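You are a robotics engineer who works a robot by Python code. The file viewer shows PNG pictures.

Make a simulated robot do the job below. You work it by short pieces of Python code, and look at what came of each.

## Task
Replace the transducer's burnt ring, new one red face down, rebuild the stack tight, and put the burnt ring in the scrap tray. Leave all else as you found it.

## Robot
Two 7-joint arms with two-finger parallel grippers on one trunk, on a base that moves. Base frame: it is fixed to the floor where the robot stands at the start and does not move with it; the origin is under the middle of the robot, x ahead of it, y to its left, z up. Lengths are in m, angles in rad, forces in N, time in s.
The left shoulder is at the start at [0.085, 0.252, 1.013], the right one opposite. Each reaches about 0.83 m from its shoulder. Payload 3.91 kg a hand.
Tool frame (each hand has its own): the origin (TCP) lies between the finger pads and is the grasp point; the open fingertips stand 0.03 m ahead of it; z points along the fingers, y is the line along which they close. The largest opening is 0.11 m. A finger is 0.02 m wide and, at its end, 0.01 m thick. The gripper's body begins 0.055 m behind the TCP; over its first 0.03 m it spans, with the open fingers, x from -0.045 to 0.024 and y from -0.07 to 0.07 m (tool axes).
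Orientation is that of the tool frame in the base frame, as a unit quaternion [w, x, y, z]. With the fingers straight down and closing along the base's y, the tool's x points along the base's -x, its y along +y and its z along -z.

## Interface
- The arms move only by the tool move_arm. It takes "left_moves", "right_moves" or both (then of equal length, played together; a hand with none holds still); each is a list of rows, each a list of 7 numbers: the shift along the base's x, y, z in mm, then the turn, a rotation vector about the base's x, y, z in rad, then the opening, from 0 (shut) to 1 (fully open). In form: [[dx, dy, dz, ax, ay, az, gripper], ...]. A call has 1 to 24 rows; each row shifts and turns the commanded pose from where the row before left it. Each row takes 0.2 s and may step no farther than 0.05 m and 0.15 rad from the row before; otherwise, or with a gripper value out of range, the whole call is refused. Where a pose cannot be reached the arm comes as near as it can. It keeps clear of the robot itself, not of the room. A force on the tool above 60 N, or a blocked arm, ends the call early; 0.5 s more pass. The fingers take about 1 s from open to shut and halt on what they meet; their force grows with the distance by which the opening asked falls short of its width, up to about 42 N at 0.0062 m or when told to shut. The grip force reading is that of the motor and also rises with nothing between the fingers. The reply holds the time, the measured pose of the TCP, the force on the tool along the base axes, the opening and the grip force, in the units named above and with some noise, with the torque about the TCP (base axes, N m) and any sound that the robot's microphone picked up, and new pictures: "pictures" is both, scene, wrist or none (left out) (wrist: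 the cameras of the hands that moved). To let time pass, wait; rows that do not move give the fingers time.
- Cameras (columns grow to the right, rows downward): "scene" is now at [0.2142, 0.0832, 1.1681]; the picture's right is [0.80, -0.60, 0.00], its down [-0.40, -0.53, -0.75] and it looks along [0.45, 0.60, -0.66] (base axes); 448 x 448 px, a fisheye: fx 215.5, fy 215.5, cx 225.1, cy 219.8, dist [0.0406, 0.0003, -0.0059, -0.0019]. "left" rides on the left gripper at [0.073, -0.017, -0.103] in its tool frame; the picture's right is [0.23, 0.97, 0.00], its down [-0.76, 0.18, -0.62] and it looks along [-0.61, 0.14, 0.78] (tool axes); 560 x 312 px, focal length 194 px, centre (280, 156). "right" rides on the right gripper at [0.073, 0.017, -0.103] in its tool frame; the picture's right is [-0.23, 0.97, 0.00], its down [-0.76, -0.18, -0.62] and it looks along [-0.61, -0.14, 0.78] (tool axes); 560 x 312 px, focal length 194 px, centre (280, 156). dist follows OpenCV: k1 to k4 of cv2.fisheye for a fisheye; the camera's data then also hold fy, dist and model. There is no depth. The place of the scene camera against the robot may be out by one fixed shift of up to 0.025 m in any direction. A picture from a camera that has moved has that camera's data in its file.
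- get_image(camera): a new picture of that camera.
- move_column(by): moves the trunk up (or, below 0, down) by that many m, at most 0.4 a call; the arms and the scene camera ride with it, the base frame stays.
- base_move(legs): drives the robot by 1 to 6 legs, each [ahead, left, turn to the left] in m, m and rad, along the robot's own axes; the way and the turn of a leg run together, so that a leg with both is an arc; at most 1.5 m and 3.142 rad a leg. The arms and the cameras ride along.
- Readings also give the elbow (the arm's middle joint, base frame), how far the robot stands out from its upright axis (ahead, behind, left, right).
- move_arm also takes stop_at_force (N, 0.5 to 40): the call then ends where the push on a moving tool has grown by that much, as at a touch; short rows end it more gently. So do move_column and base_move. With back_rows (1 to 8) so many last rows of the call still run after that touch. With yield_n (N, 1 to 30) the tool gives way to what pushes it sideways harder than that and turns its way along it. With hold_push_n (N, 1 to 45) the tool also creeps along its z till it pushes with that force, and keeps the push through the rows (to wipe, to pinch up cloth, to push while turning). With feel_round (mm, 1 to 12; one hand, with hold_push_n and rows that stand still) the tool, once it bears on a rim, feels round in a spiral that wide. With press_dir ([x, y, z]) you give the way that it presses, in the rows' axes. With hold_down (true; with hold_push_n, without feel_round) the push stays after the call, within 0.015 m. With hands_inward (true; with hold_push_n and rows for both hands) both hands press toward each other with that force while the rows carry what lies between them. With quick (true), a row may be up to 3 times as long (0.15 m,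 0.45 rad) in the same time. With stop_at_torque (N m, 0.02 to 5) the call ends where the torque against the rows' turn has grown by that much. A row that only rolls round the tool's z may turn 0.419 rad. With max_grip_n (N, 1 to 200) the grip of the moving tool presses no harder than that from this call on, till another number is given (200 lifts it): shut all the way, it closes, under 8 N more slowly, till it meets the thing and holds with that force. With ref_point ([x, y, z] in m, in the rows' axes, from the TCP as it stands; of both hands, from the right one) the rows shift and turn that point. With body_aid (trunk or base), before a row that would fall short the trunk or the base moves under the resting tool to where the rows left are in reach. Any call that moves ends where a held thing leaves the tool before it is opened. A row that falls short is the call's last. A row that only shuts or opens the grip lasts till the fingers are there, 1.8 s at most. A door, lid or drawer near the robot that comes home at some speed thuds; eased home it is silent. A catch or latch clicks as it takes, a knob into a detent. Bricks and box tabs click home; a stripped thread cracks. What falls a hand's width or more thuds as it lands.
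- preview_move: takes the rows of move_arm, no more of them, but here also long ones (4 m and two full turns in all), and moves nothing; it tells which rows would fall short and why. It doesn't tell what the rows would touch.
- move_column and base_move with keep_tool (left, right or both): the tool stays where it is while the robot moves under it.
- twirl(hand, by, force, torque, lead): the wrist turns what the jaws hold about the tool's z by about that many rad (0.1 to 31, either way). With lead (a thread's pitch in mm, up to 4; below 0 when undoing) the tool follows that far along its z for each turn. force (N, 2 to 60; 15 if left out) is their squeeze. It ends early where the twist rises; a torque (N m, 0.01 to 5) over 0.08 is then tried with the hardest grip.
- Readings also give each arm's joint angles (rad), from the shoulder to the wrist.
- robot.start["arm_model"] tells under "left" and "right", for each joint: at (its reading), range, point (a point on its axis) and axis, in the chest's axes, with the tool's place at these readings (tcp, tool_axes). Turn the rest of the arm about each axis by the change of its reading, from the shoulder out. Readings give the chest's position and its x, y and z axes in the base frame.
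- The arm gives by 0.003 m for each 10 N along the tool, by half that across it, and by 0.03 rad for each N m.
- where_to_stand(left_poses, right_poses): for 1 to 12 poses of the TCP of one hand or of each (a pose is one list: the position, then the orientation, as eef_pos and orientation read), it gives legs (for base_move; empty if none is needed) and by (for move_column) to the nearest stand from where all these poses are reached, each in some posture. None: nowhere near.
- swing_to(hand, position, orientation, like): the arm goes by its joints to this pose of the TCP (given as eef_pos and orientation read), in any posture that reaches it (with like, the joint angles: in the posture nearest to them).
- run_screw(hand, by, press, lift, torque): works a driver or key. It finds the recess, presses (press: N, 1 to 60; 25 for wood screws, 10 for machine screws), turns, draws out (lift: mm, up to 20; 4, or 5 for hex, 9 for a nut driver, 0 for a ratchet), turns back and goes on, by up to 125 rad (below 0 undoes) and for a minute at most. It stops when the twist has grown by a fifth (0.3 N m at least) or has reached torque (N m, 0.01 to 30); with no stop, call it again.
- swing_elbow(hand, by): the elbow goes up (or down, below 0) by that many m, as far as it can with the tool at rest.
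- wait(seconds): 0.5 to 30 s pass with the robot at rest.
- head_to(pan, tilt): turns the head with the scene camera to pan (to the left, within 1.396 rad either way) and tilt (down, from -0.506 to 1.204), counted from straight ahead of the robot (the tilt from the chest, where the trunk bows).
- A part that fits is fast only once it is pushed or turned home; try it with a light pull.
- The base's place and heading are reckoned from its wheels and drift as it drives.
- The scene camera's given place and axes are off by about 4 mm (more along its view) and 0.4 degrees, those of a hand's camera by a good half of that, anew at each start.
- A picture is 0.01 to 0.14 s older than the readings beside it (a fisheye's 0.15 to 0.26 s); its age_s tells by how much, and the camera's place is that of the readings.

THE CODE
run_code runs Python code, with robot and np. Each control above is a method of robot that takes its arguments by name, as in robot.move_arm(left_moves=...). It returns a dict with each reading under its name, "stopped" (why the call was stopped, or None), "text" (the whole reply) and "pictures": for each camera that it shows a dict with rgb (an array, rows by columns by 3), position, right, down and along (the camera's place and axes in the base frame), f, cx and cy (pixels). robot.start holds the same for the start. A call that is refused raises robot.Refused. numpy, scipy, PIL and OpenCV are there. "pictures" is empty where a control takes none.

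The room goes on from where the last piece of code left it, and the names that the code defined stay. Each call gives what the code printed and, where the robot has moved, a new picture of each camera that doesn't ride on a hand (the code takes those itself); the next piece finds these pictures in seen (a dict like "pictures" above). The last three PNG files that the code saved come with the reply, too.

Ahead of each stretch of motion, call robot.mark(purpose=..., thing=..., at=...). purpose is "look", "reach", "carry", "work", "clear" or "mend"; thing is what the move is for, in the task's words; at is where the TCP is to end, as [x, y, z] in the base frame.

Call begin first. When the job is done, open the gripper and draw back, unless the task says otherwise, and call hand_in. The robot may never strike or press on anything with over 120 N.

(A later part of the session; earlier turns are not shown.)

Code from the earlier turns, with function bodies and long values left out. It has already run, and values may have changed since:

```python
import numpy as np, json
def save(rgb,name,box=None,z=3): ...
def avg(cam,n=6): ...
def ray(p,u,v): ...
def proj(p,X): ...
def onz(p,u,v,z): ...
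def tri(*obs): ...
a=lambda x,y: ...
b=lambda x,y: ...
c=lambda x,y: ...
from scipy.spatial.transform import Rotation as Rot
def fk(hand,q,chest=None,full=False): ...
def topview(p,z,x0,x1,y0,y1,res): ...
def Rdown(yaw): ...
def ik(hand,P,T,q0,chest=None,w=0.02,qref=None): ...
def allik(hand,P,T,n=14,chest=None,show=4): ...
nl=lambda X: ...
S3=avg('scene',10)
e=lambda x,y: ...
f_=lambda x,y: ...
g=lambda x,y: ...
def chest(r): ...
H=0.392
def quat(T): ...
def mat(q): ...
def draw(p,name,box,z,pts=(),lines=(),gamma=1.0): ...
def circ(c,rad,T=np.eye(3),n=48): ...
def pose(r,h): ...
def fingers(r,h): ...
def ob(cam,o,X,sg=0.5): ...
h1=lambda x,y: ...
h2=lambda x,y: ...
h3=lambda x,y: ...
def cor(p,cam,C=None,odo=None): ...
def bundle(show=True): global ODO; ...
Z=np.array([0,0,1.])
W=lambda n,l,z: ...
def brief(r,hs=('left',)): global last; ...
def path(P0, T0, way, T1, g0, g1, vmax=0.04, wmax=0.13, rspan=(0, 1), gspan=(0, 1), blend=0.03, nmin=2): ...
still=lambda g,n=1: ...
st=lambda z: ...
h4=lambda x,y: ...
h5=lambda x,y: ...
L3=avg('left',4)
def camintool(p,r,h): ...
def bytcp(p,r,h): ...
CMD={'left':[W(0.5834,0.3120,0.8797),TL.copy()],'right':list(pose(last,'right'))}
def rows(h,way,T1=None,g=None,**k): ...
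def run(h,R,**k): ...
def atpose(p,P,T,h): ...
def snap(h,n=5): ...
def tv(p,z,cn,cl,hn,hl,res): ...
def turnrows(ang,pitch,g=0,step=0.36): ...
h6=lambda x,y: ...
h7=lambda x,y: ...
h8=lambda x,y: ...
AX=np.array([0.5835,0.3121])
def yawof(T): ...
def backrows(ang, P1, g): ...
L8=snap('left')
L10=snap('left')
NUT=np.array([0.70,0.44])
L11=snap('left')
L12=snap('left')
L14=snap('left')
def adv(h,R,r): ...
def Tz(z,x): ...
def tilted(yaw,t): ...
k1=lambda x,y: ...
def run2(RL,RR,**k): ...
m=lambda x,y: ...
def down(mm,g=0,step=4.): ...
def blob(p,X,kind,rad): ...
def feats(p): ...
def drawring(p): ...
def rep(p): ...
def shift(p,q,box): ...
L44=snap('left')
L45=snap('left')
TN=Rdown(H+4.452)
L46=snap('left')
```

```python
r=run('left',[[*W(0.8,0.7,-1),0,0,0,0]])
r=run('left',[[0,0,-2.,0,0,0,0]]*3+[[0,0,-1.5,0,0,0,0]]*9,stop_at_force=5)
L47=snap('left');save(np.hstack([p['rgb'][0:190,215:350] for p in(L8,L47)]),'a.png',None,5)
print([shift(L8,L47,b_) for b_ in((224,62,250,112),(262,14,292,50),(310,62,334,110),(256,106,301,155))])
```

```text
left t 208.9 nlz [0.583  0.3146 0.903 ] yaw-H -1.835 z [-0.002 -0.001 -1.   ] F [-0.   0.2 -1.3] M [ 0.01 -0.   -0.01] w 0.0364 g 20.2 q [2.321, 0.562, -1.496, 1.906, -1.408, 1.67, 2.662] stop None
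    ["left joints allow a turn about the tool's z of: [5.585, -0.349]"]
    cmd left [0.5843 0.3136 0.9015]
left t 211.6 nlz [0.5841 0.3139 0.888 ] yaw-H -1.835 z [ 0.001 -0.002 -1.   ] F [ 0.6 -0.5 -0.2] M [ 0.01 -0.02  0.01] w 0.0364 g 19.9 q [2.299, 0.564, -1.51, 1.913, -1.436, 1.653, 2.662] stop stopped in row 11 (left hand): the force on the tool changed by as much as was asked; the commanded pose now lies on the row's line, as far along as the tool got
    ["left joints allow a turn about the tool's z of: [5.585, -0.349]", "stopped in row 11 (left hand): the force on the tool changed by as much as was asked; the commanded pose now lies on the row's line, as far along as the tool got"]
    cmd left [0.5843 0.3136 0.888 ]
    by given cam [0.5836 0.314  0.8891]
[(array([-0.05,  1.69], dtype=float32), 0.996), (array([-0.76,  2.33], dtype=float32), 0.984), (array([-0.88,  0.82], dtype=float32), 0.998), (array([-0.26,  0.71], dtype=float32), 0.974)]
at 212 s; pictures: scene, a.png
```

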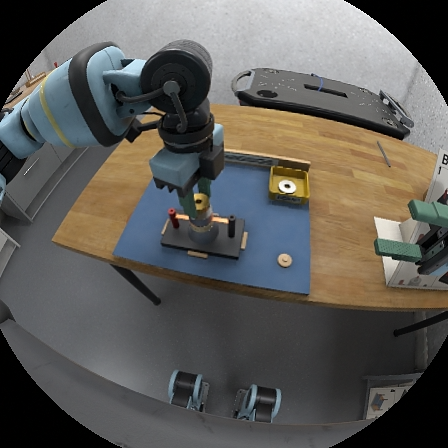

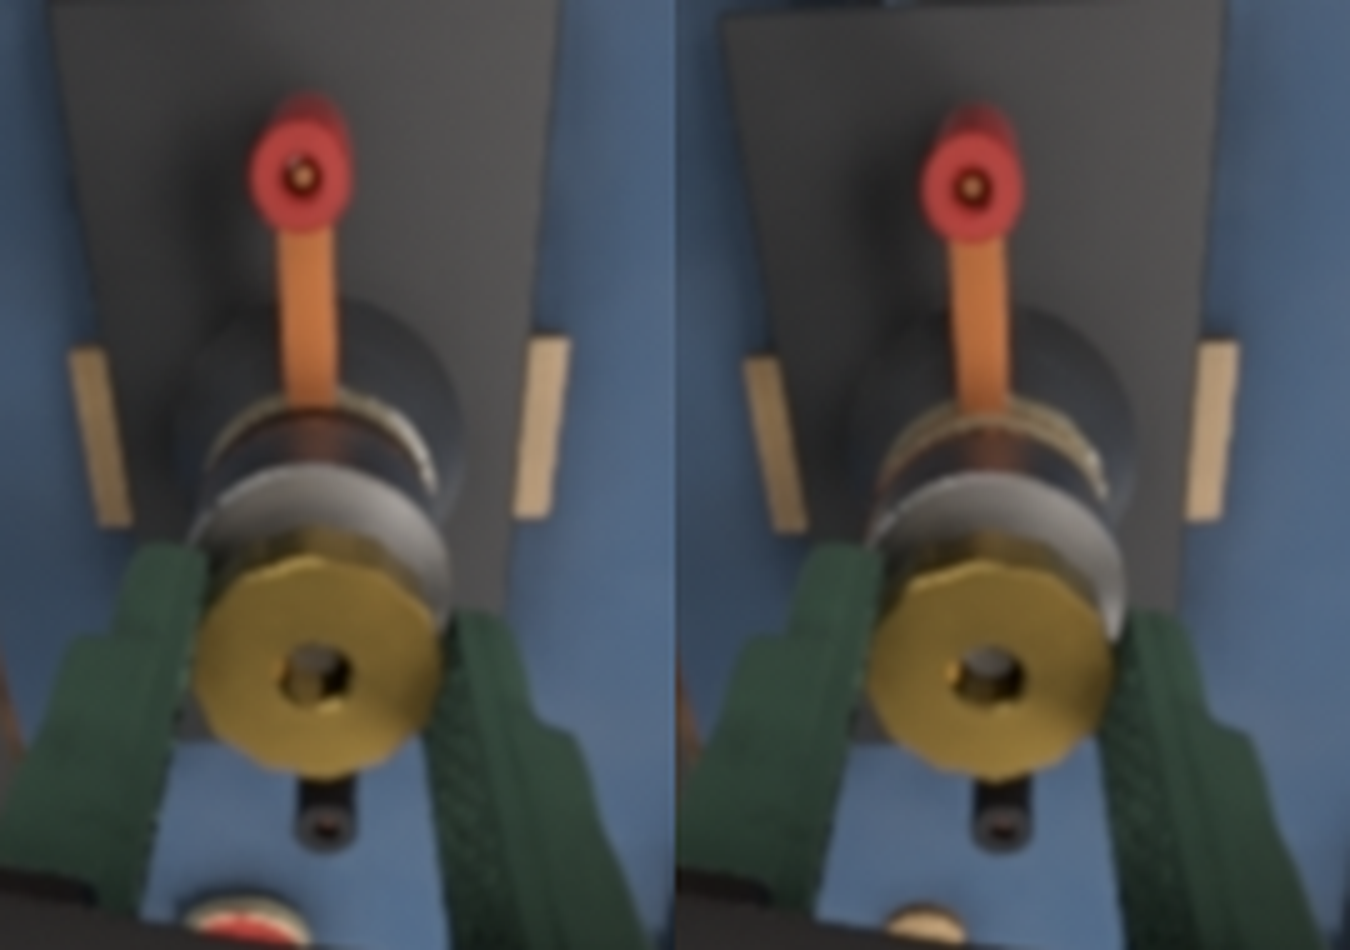

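```python
robot.mark(purpose='work',thing='stack nut',at=list(W(*AX,0.880)))
off=W(0.3,0.7,0);R=[];th=0
for x in turnrows(-5.236,1.5,0,0.36):
    d_=(Rot.from_rotvec([0,0,th+x[5]]).apply(off)-Rot.from_rotvec([0,0,th]).apply(off));th+=x[5]
    R.append([d_[0],d_[1],x[2],0,0,x[5],0])
R=[[0,0,-1.2,0,0,0,0]]+R+still(0,3)
r=run('left',R,stop_at_torque=0.25)
L48=snap('left');draw(cor(L48,'left'),'a.png',(130,0,430,200),4,gamma=0.7)
S30=avg('scene',6);draw(S30,'b.png',(150,160,260,270),8,gamma=0.7)
```

```text
left t 215.6 nlz [0.5841 0.3142 0.8871] yaw-H -0.791 z [ 0.002 -0.001 -1.   ] F [-1.9 -0.2  3.5] M [0.   0.01 0.06] w 0.0365 g 19.9 q [2.169, 0.548, -1.365, 1.916, -1.511, 1.763, -2.559] stop None
    ['left_mean force: [-2.45, -0.87, 3.04]', 'right_mean force: [0.18, -0.19, -0.18]', "left joints allow a turn about the tool's z of: [0.349, -5.585]"]
    cmd left [0.5835 0.3135 0.8855]
    by given cam [0.5838 0.3144 0.8874]
at 216 s; pictures: scene, a.png, b.png
```

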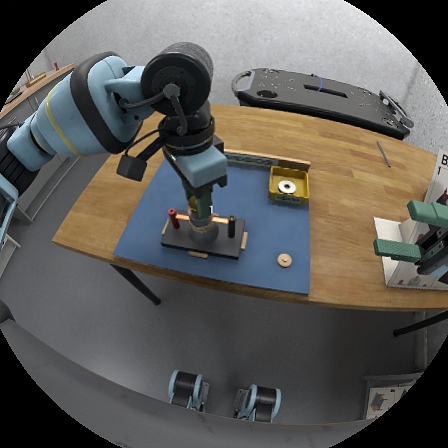

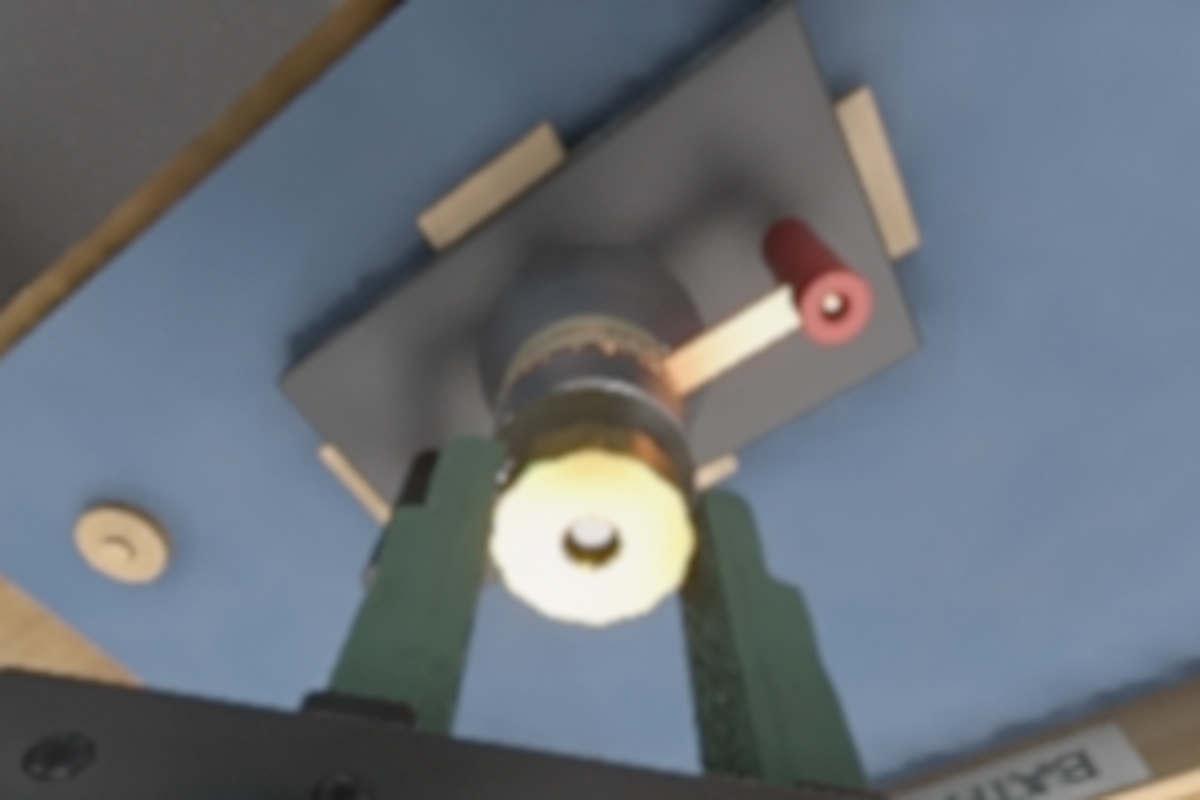

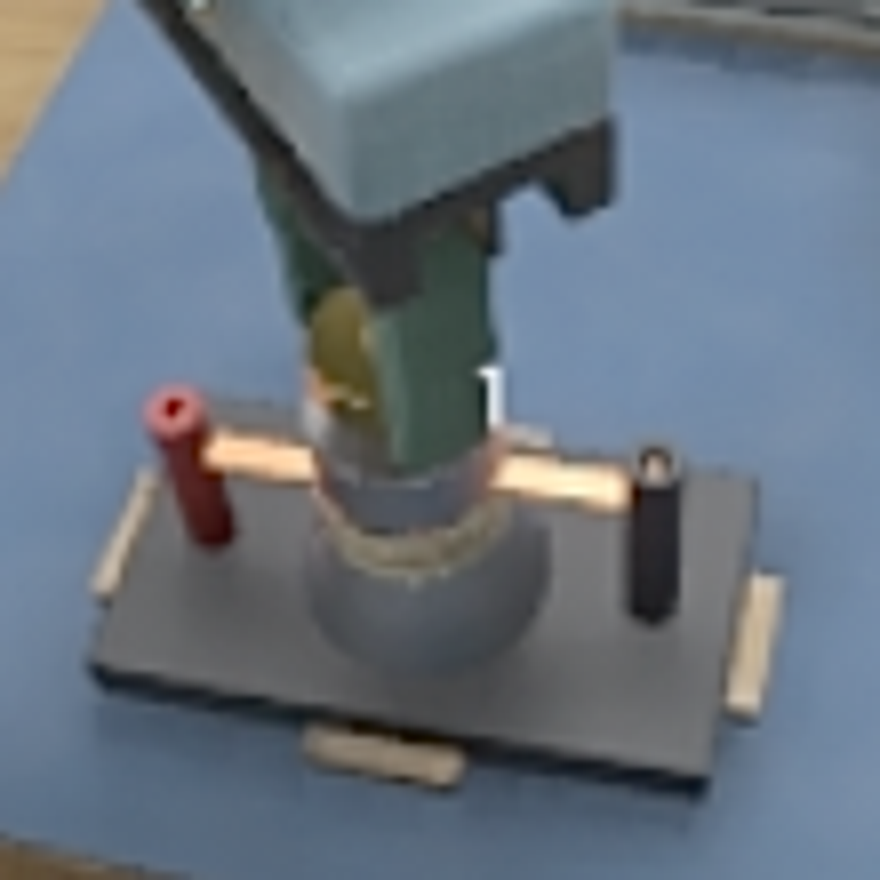

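```python
CX=np.array([0.5836,0.3126])
def stroke(zgrip,ang=5.236,tq=0.25,pre=0.5,step=0.38):
    r=run('left',still(0.44)+backrows(ang,W(*CX,zgrip),0.44)+still(0),max_grip_n=25)
    if r['stopped']: return r
    R=turnrows(-ang,1.5,0,step);R[0][2]-=pre
    return run('left',R+still(0,2),stop_at_torque=tq)
zg=0.8865
for i in range(2):
    r=stroke(zg);zg-=0.00125
    if r['stopped'] or abs(r['left_mean force'][2])>7: break
L49=snap('left');save(np.hstack([p['rgb'][60:190,215:350] for p in(L48,L49)]),'a.png',None,5)
```

```text
left t 221.0 nlz [0.5836 0.3124 0.8861] yaw-H -1.833 z [-0.001 -0.003 -1.   ] F [-0.5  0.1 -1. ] M [ 0.02  0.03 -0.04] w 0.0365 g 24.0 q [2.272, 0.559, -1.492, 1.913, -1.454, 1.663, 2.672] stop None
    ["left joints allow a turn about the tool's z of: [5.585, -0.349]"]
    cmd left [0.5836 0.3126 0.8865]
left t 224.5 nlz [0.5831 0.3132 0.8843] yaw-H -0.786 z [ 0.002 -0.001 -1.   ] F [-0.1  0.6  0.2] M [ 0.02 -0.01  0.  ] w 0.0365 g 23.9 q [2.15, 0.545, -1.349, 1.916, -1.525, 1.772, -2.555] stop None
    ['left_mean force: [-0.54, 0.09, 0.08]', 'right_mean force: [-0.01, 0.54, -0.55]', "left joints allow a turn about the tool's z of: [0.349, -5.585]"]
    cmd left [0.5836 0.3126 0.8847]
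left t 229.6 nlz [0.5839 0.3133 0.8849] yaw-H -1.831 z [ 0.002 -0.004 -1.   ] F [ 0.1 -0.3  0.3] M [-0.01  0.02  0.05] w 0.0365 g 24.9 q [2.269, 0.562, -1.491, 1.916, -1.457, 1.66, 2.674] stop None
    ["left joints allow a turn about the tool's z of: [5.585, -0.349]"]
    cmd left [0.5836 0.3126 0.8852]
left t 233.1 nlz [0.5837 0.3139 0.8835] yaw-H -0.786 z [ 0.004  0.002 -1.   ] F [ 0.8 -0.5 -0.2] M [-0.02 -0.   -0.09] w 0.0365 g 25.1 q [2.164, 0.546, -1.365, 1.92, -1.522, 1.759, -2.553] stop None
    ['left_mean force: [-0.14, 0.3, -0.4]', 'right_mean force: [0.32, -0.1, -0.04]', "left joints allow a turn about the tool's z of: [0.349, -5.585]"]
    cmd left [0.5836 0.3126 0.8835]
    by given cam [0.5829 0.3139 0.8836]
at 233 s; pictures: scene, a.png
```

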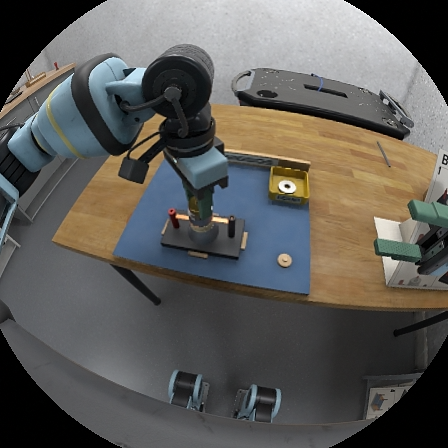

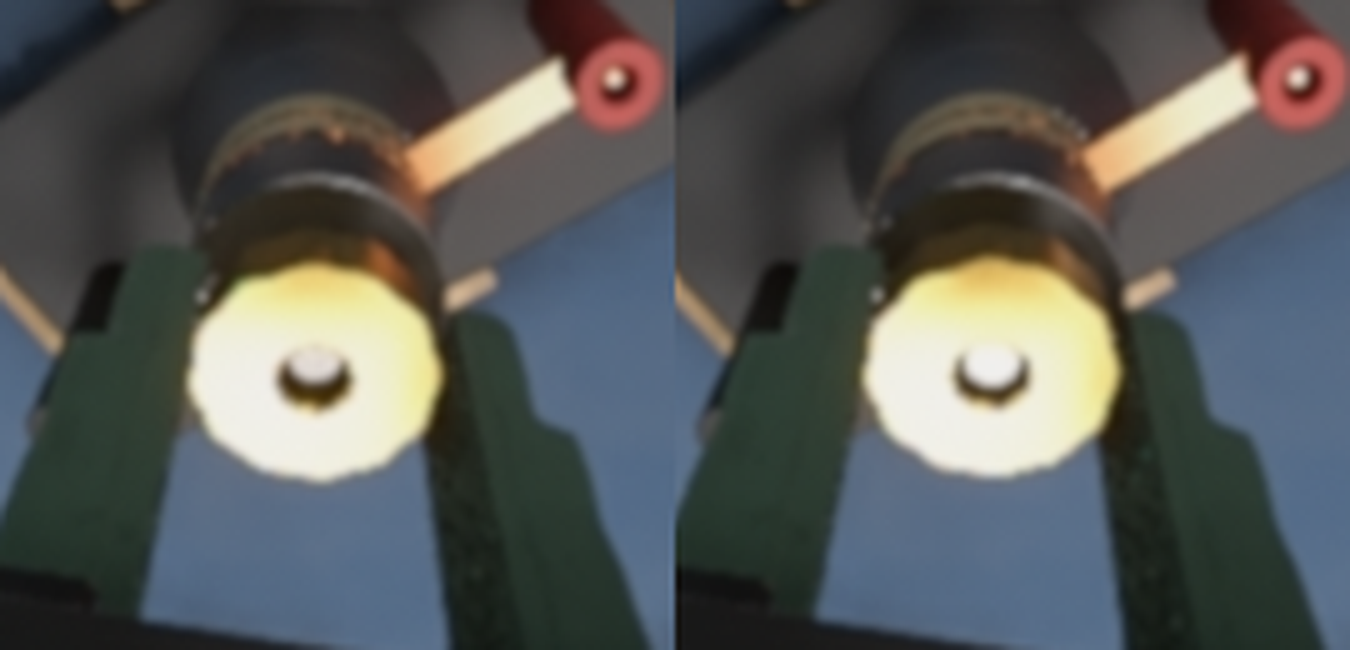

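```python
for i in range(2):
    r=stroke(zg,pre=0.2,step=0.38 if i==0 else 0.3);zg-=0.00125
    if r['stopped'] or abs(r['left_mean force'][2])>7: break
L50=snap('left');save(np.hstack([p['rgb'][60:190,215:350] for p in(L3,L50)]),'a.png',None,5)
```

```text
left t 238.2 nlz [0.5852 0.3125 0.8838] yaw-H -1.826 z [ 0.001 -0.006 -1.   ] F [0.8 1.5 0.7] M [-0.23 -0.08  0.04] w 0.0365 g 25.5 q [2.271, 0.56, -1.484, 1.918, -1.457, 1.665, 2.681] stop None
    ["left joints allow a turn about the tool's z of: [5.585, -0.349]"]
    cmd left [0.5836 0.3126 0.884 ]
left t 241.7 nlz [0.5838 0.3128 0.8831] yaw-H -0.786 z [ 0.004 -0.001 -1.   ] F [1.4 0.1 1.7] M [0.05 0.01 0.01] w 0.0365 g 25.1 q [2.155, 0.545, -1.356, 1.918, -1.529, 1.765, -2.552] stop None
    ['left_mean force: [2.48, 1.51, 2.36]', 'right_mean force: [-0.11, -0.24, 0.18]', "left joints allow a turn about the tool's z of: [0.349, -5.585]"]
    cmd left [0.5836 0.3126 0.8825]
left t 246.7 nlz [0.5835 0.313  0.8827] yaw-H -1.831 z [ 0.004 -0.003 -1.   ] F [0.8 0.8 0.3] M [-0.   -0.01  0.02] w 0.0365 g 23.8 q [2.258, 0.559, -1.482, 1.918, -1.466, 1.669, 2.677] stop None
    ["left joints allow a turn about the tool's z of: [5.585, -0.349]"]
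    cmd left [0.5836 0.3126 0.8828]
left t 250.7 nlz [0.5848 0.313  0.8827] yaw-H -0.129 z [ 0.002  0.001 -1.   ] F [-0.3  0.5  0.1] M [-0.11  0.05 -0.2 ] w 0.0365 g 24.0 q [2.166, 0.546, -1.375, 1.916, -1.522, 1.754, -1.897] stop stopped in row 18 (left hand): the torque grew by the amount asked; the commanded pose is now the measured one
    ["left joints allow a turn about the tool's z of: [1.047, -4.887]", 'stopped in row 18 (left hand): the torque grew by the amount asked; the commanded pose is now the measured one']
    cmd left [0.5848 0.313  0.8827]
    by given cam [0.5831 0.3134 0.8818]
at 251 s; pictures: scene, a.png
```

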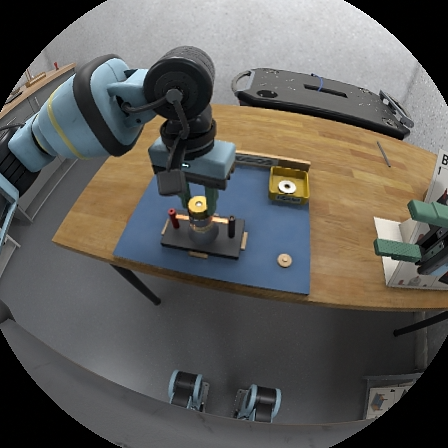

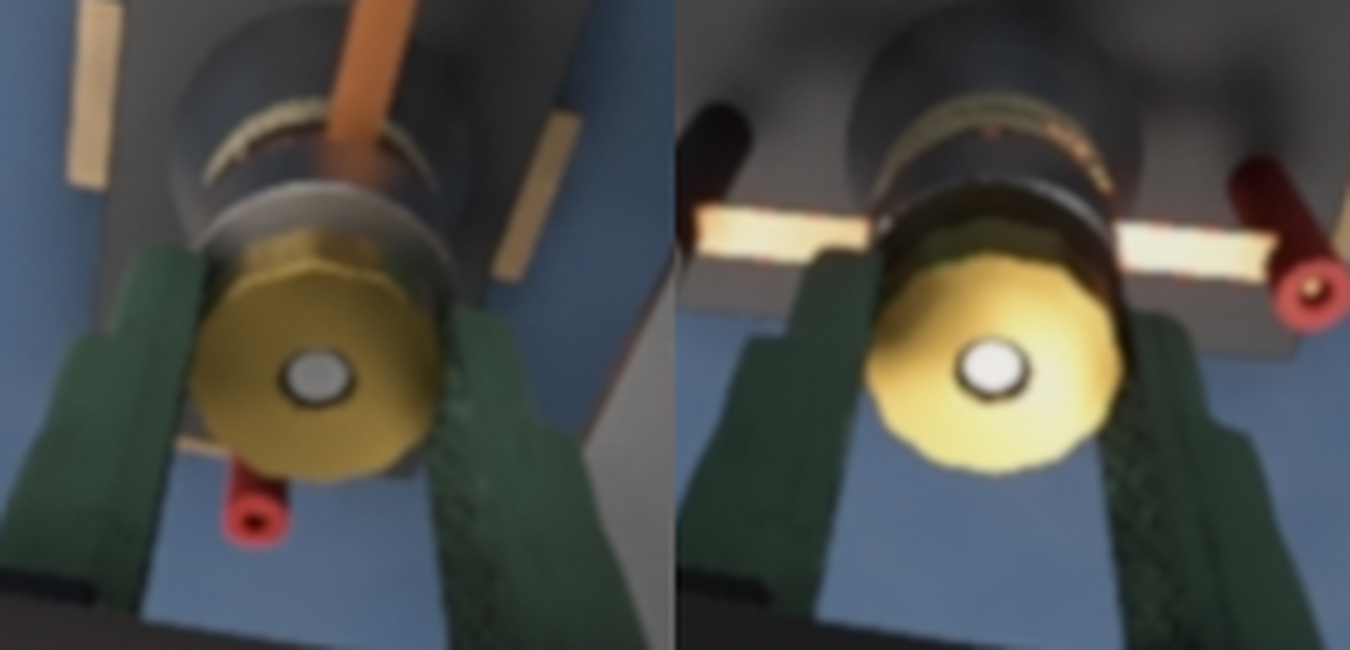

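```python
r=run('left',[[0,0,0,0,0,-0.02,0]]*5+still(0,2),stop_at_torque=0.6,max_grip_n=200)
```

```text
left t 252.5 nlz [0.585  0.3129 0.8827] yaw-H -0.174 z [ 0.002  0.001 -1.   ] F [ 0.7 -0.4  0.3] M [-0.04  0.02 -0.07] w 0.0361 g 41.4 q [2.164, 0.545, -1.372, 1.915, -1.524, 1.756, -1.944] stop stopped in row 5 (left hand): the torque grew by the amount asked; the commanded pose is now the measured one
    ["left joints allow a turn about the tool's z of: [1.047, -4.887]", 'stopped in row 5 (left hand): the torque grew by the amount asked; the commanded pose is now the measured one']
    cmd left [0.585  0.3129 0.8827]
at 252 s; pictures: scene
```

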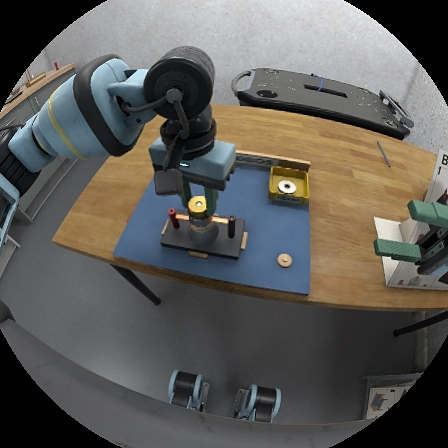

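```python
L51=snap('left')
r=run('left',[[0,0,0,0,0,-0.015,0]]*3+still(0,3),stop_at_torque=1.0)
L52=snap('left')
save(np.vstack([p['rgb'][10:180,150:420] for p in(L50,L52)]),'a.png',None,3.5)
```

```text
by given cam [0.5842 0.3136 0.8816]
left t 254.6 nlz [0.585  0.3129 0.8827] yaw-H -0.196 z [ 0.003  0.003 -1.   ] F [-0.5 -0.2  2.8] M [0.03 0.02 0.48] w 0.0361 g 41.0 q [2.162, 0.546, -1.37, 1.915, -1.524, 1.756, -1.969] stop None
    ['left_mean force: [-0.14, -0.06, 2.78]', 'right_mean force: [0.08, 0.0, -0.11]', "left joints allow a turn about the tool's z of: [0.873, -4.887]"]
    cmd left [0.585  0.3129 0.8827]
    by given cam [0.5851 0.3138 0.8809]
at 255 s; pictures: scene, a.png
```

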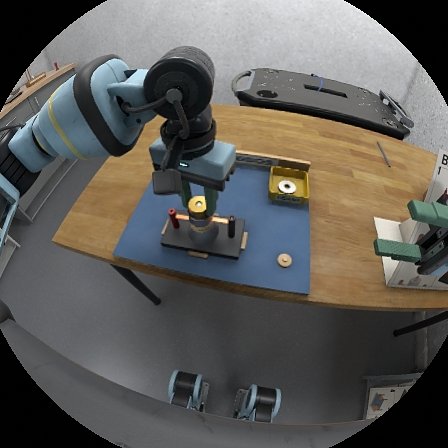

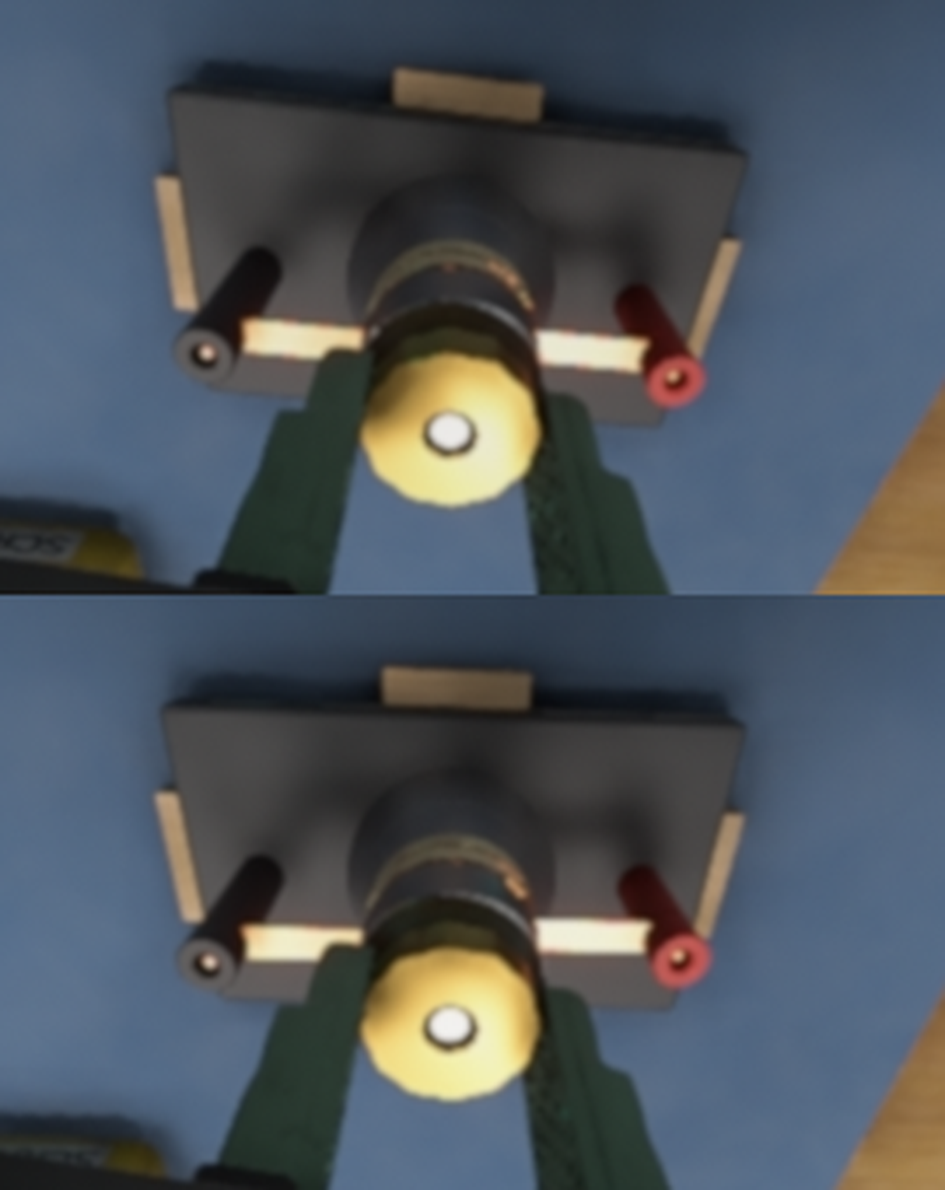

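```python
Pk=W(0.53,0.50,0.96)
robot.mark(purpose='clear',thing='transducer',at=list(Pk))
r=run('left',still(0.55))
R=rows('left',[CMD['left'][0]*[1,1,0]+Z*0.955,Pk],None,1.0,gspan=(.2,.9),vmax=0.035)+still(1.0)
pv=robot.preview_move(left_moves=R)['text'];print(pv)
if 'every row' in pv: r=run('left',R)
S31=avg('scene',10)
save(np.hstack([p['rgb'][190:265,155:255] for p in(S3,S31)]),'a.png',None,7.5)
save(S31['rgb'],'b.png',(110,130,330,305),5.5)
print([shift(S3,S31,b_) for b_ in((184,193,214,212),(165,205,180,232),(185,250,212,262),(226,212,238,242))])
```

```text
left t 255.2 nlz [0.5849 0.3131 0.8806] yaw-H -0.214 z [ 0.003  0.001 -1.   ] F [ 0.6 -1.2 -0.2] M [-0.03 -0.01 -0.04] w 0.0603 g 0.1 q [2.161, 0.546, -1.372, 1.915, -1.527, 1.754, -1.984] stop None
    ['left_mean force: [-0.06, 0.26, 1.2]', 'right_mean force: [0.31, -0.37, 0.03]', "left joints allow a turn about the tool's z of: [0.873, -4.887]"]
    cmd left [0.585  0.3129 0.8827]
every row is in reach
left t 257.6 nlz [0.528  0.4998 0.9594] yaw-H -0.216 z [ 0.003  0.003 -1.   ] F [ 0.2 -1.3  0.1] M [-0.01  0.01  0.  ] w 0.1083 g 0.1 q [2.377, 1.117, -1.344, 2.136, -1.278, 1.861, -2.286] stop None
    ["left joints allow a turn about the tool's z of: [0.698, -5.236]"]
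    cmd left [0.53 0.5  0.96]
[(array([ 0.15, -0.75], dtype=float32), 0.992), (array([ 0.15, -0.5 ], dtype=float32), 0.967), (array([ 0.02, -0.78], dtype=float32), 0.98), (array([ 0.18, -0.7 ], dtype=float32), 0.987)]
at 258 s; pictures: scene, a.png, b.png
```

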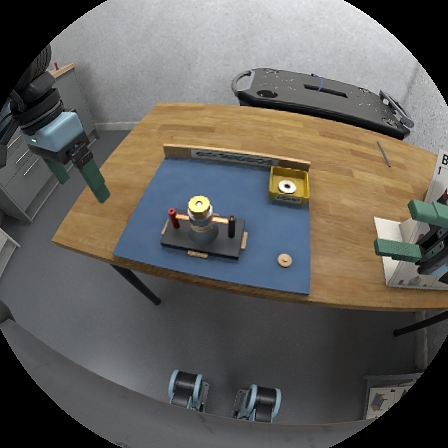

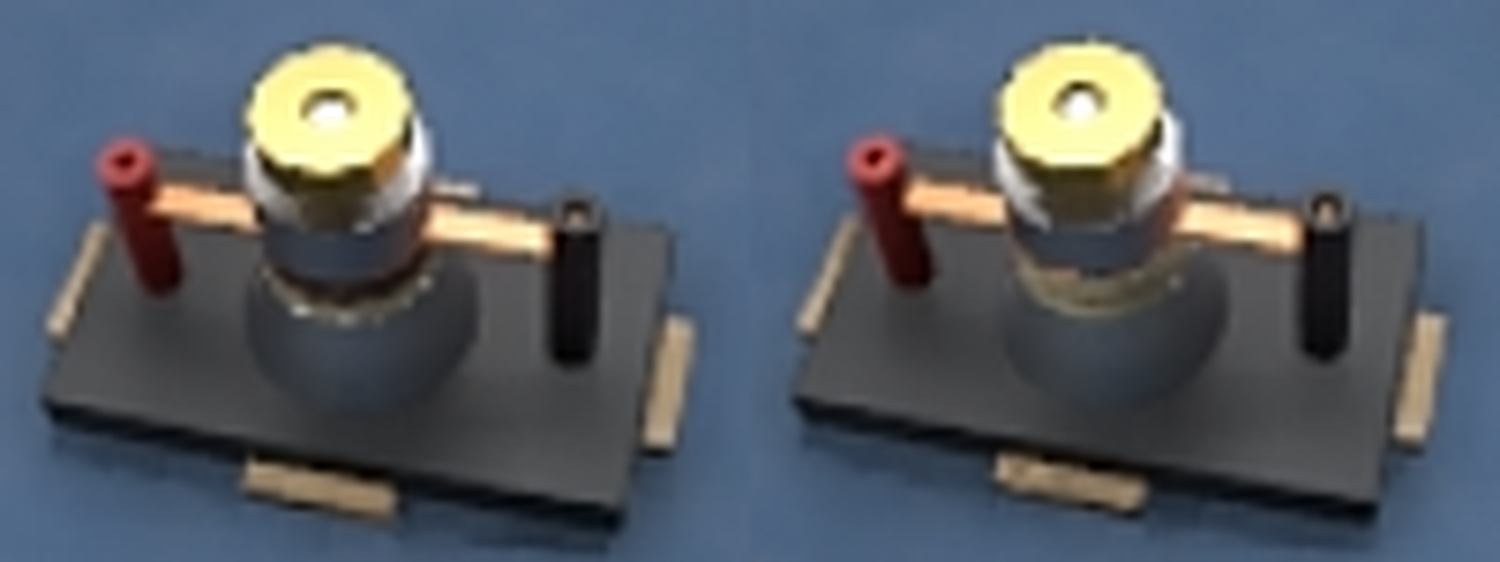

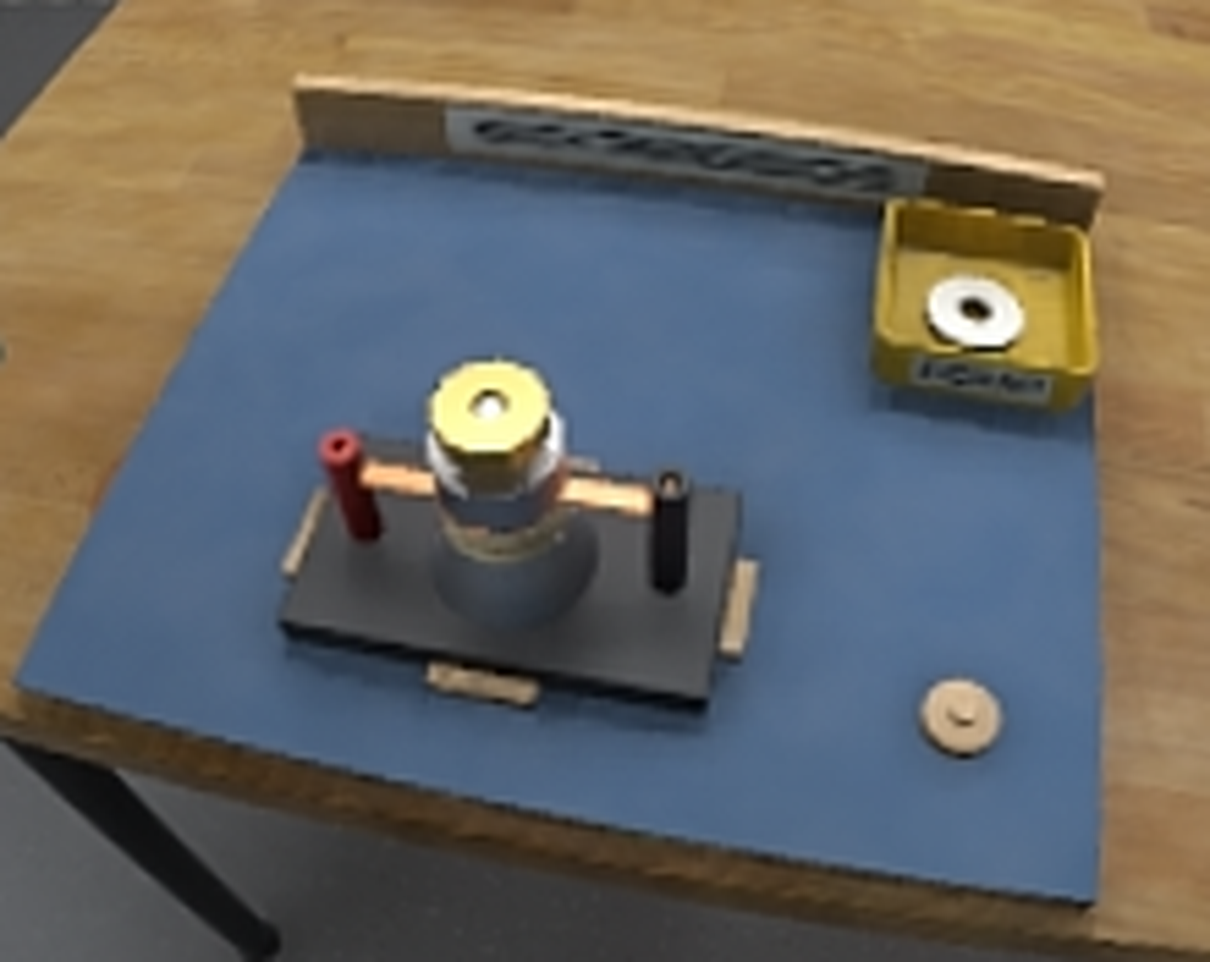

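Request:
hand_in()

```text
Handed in.
```

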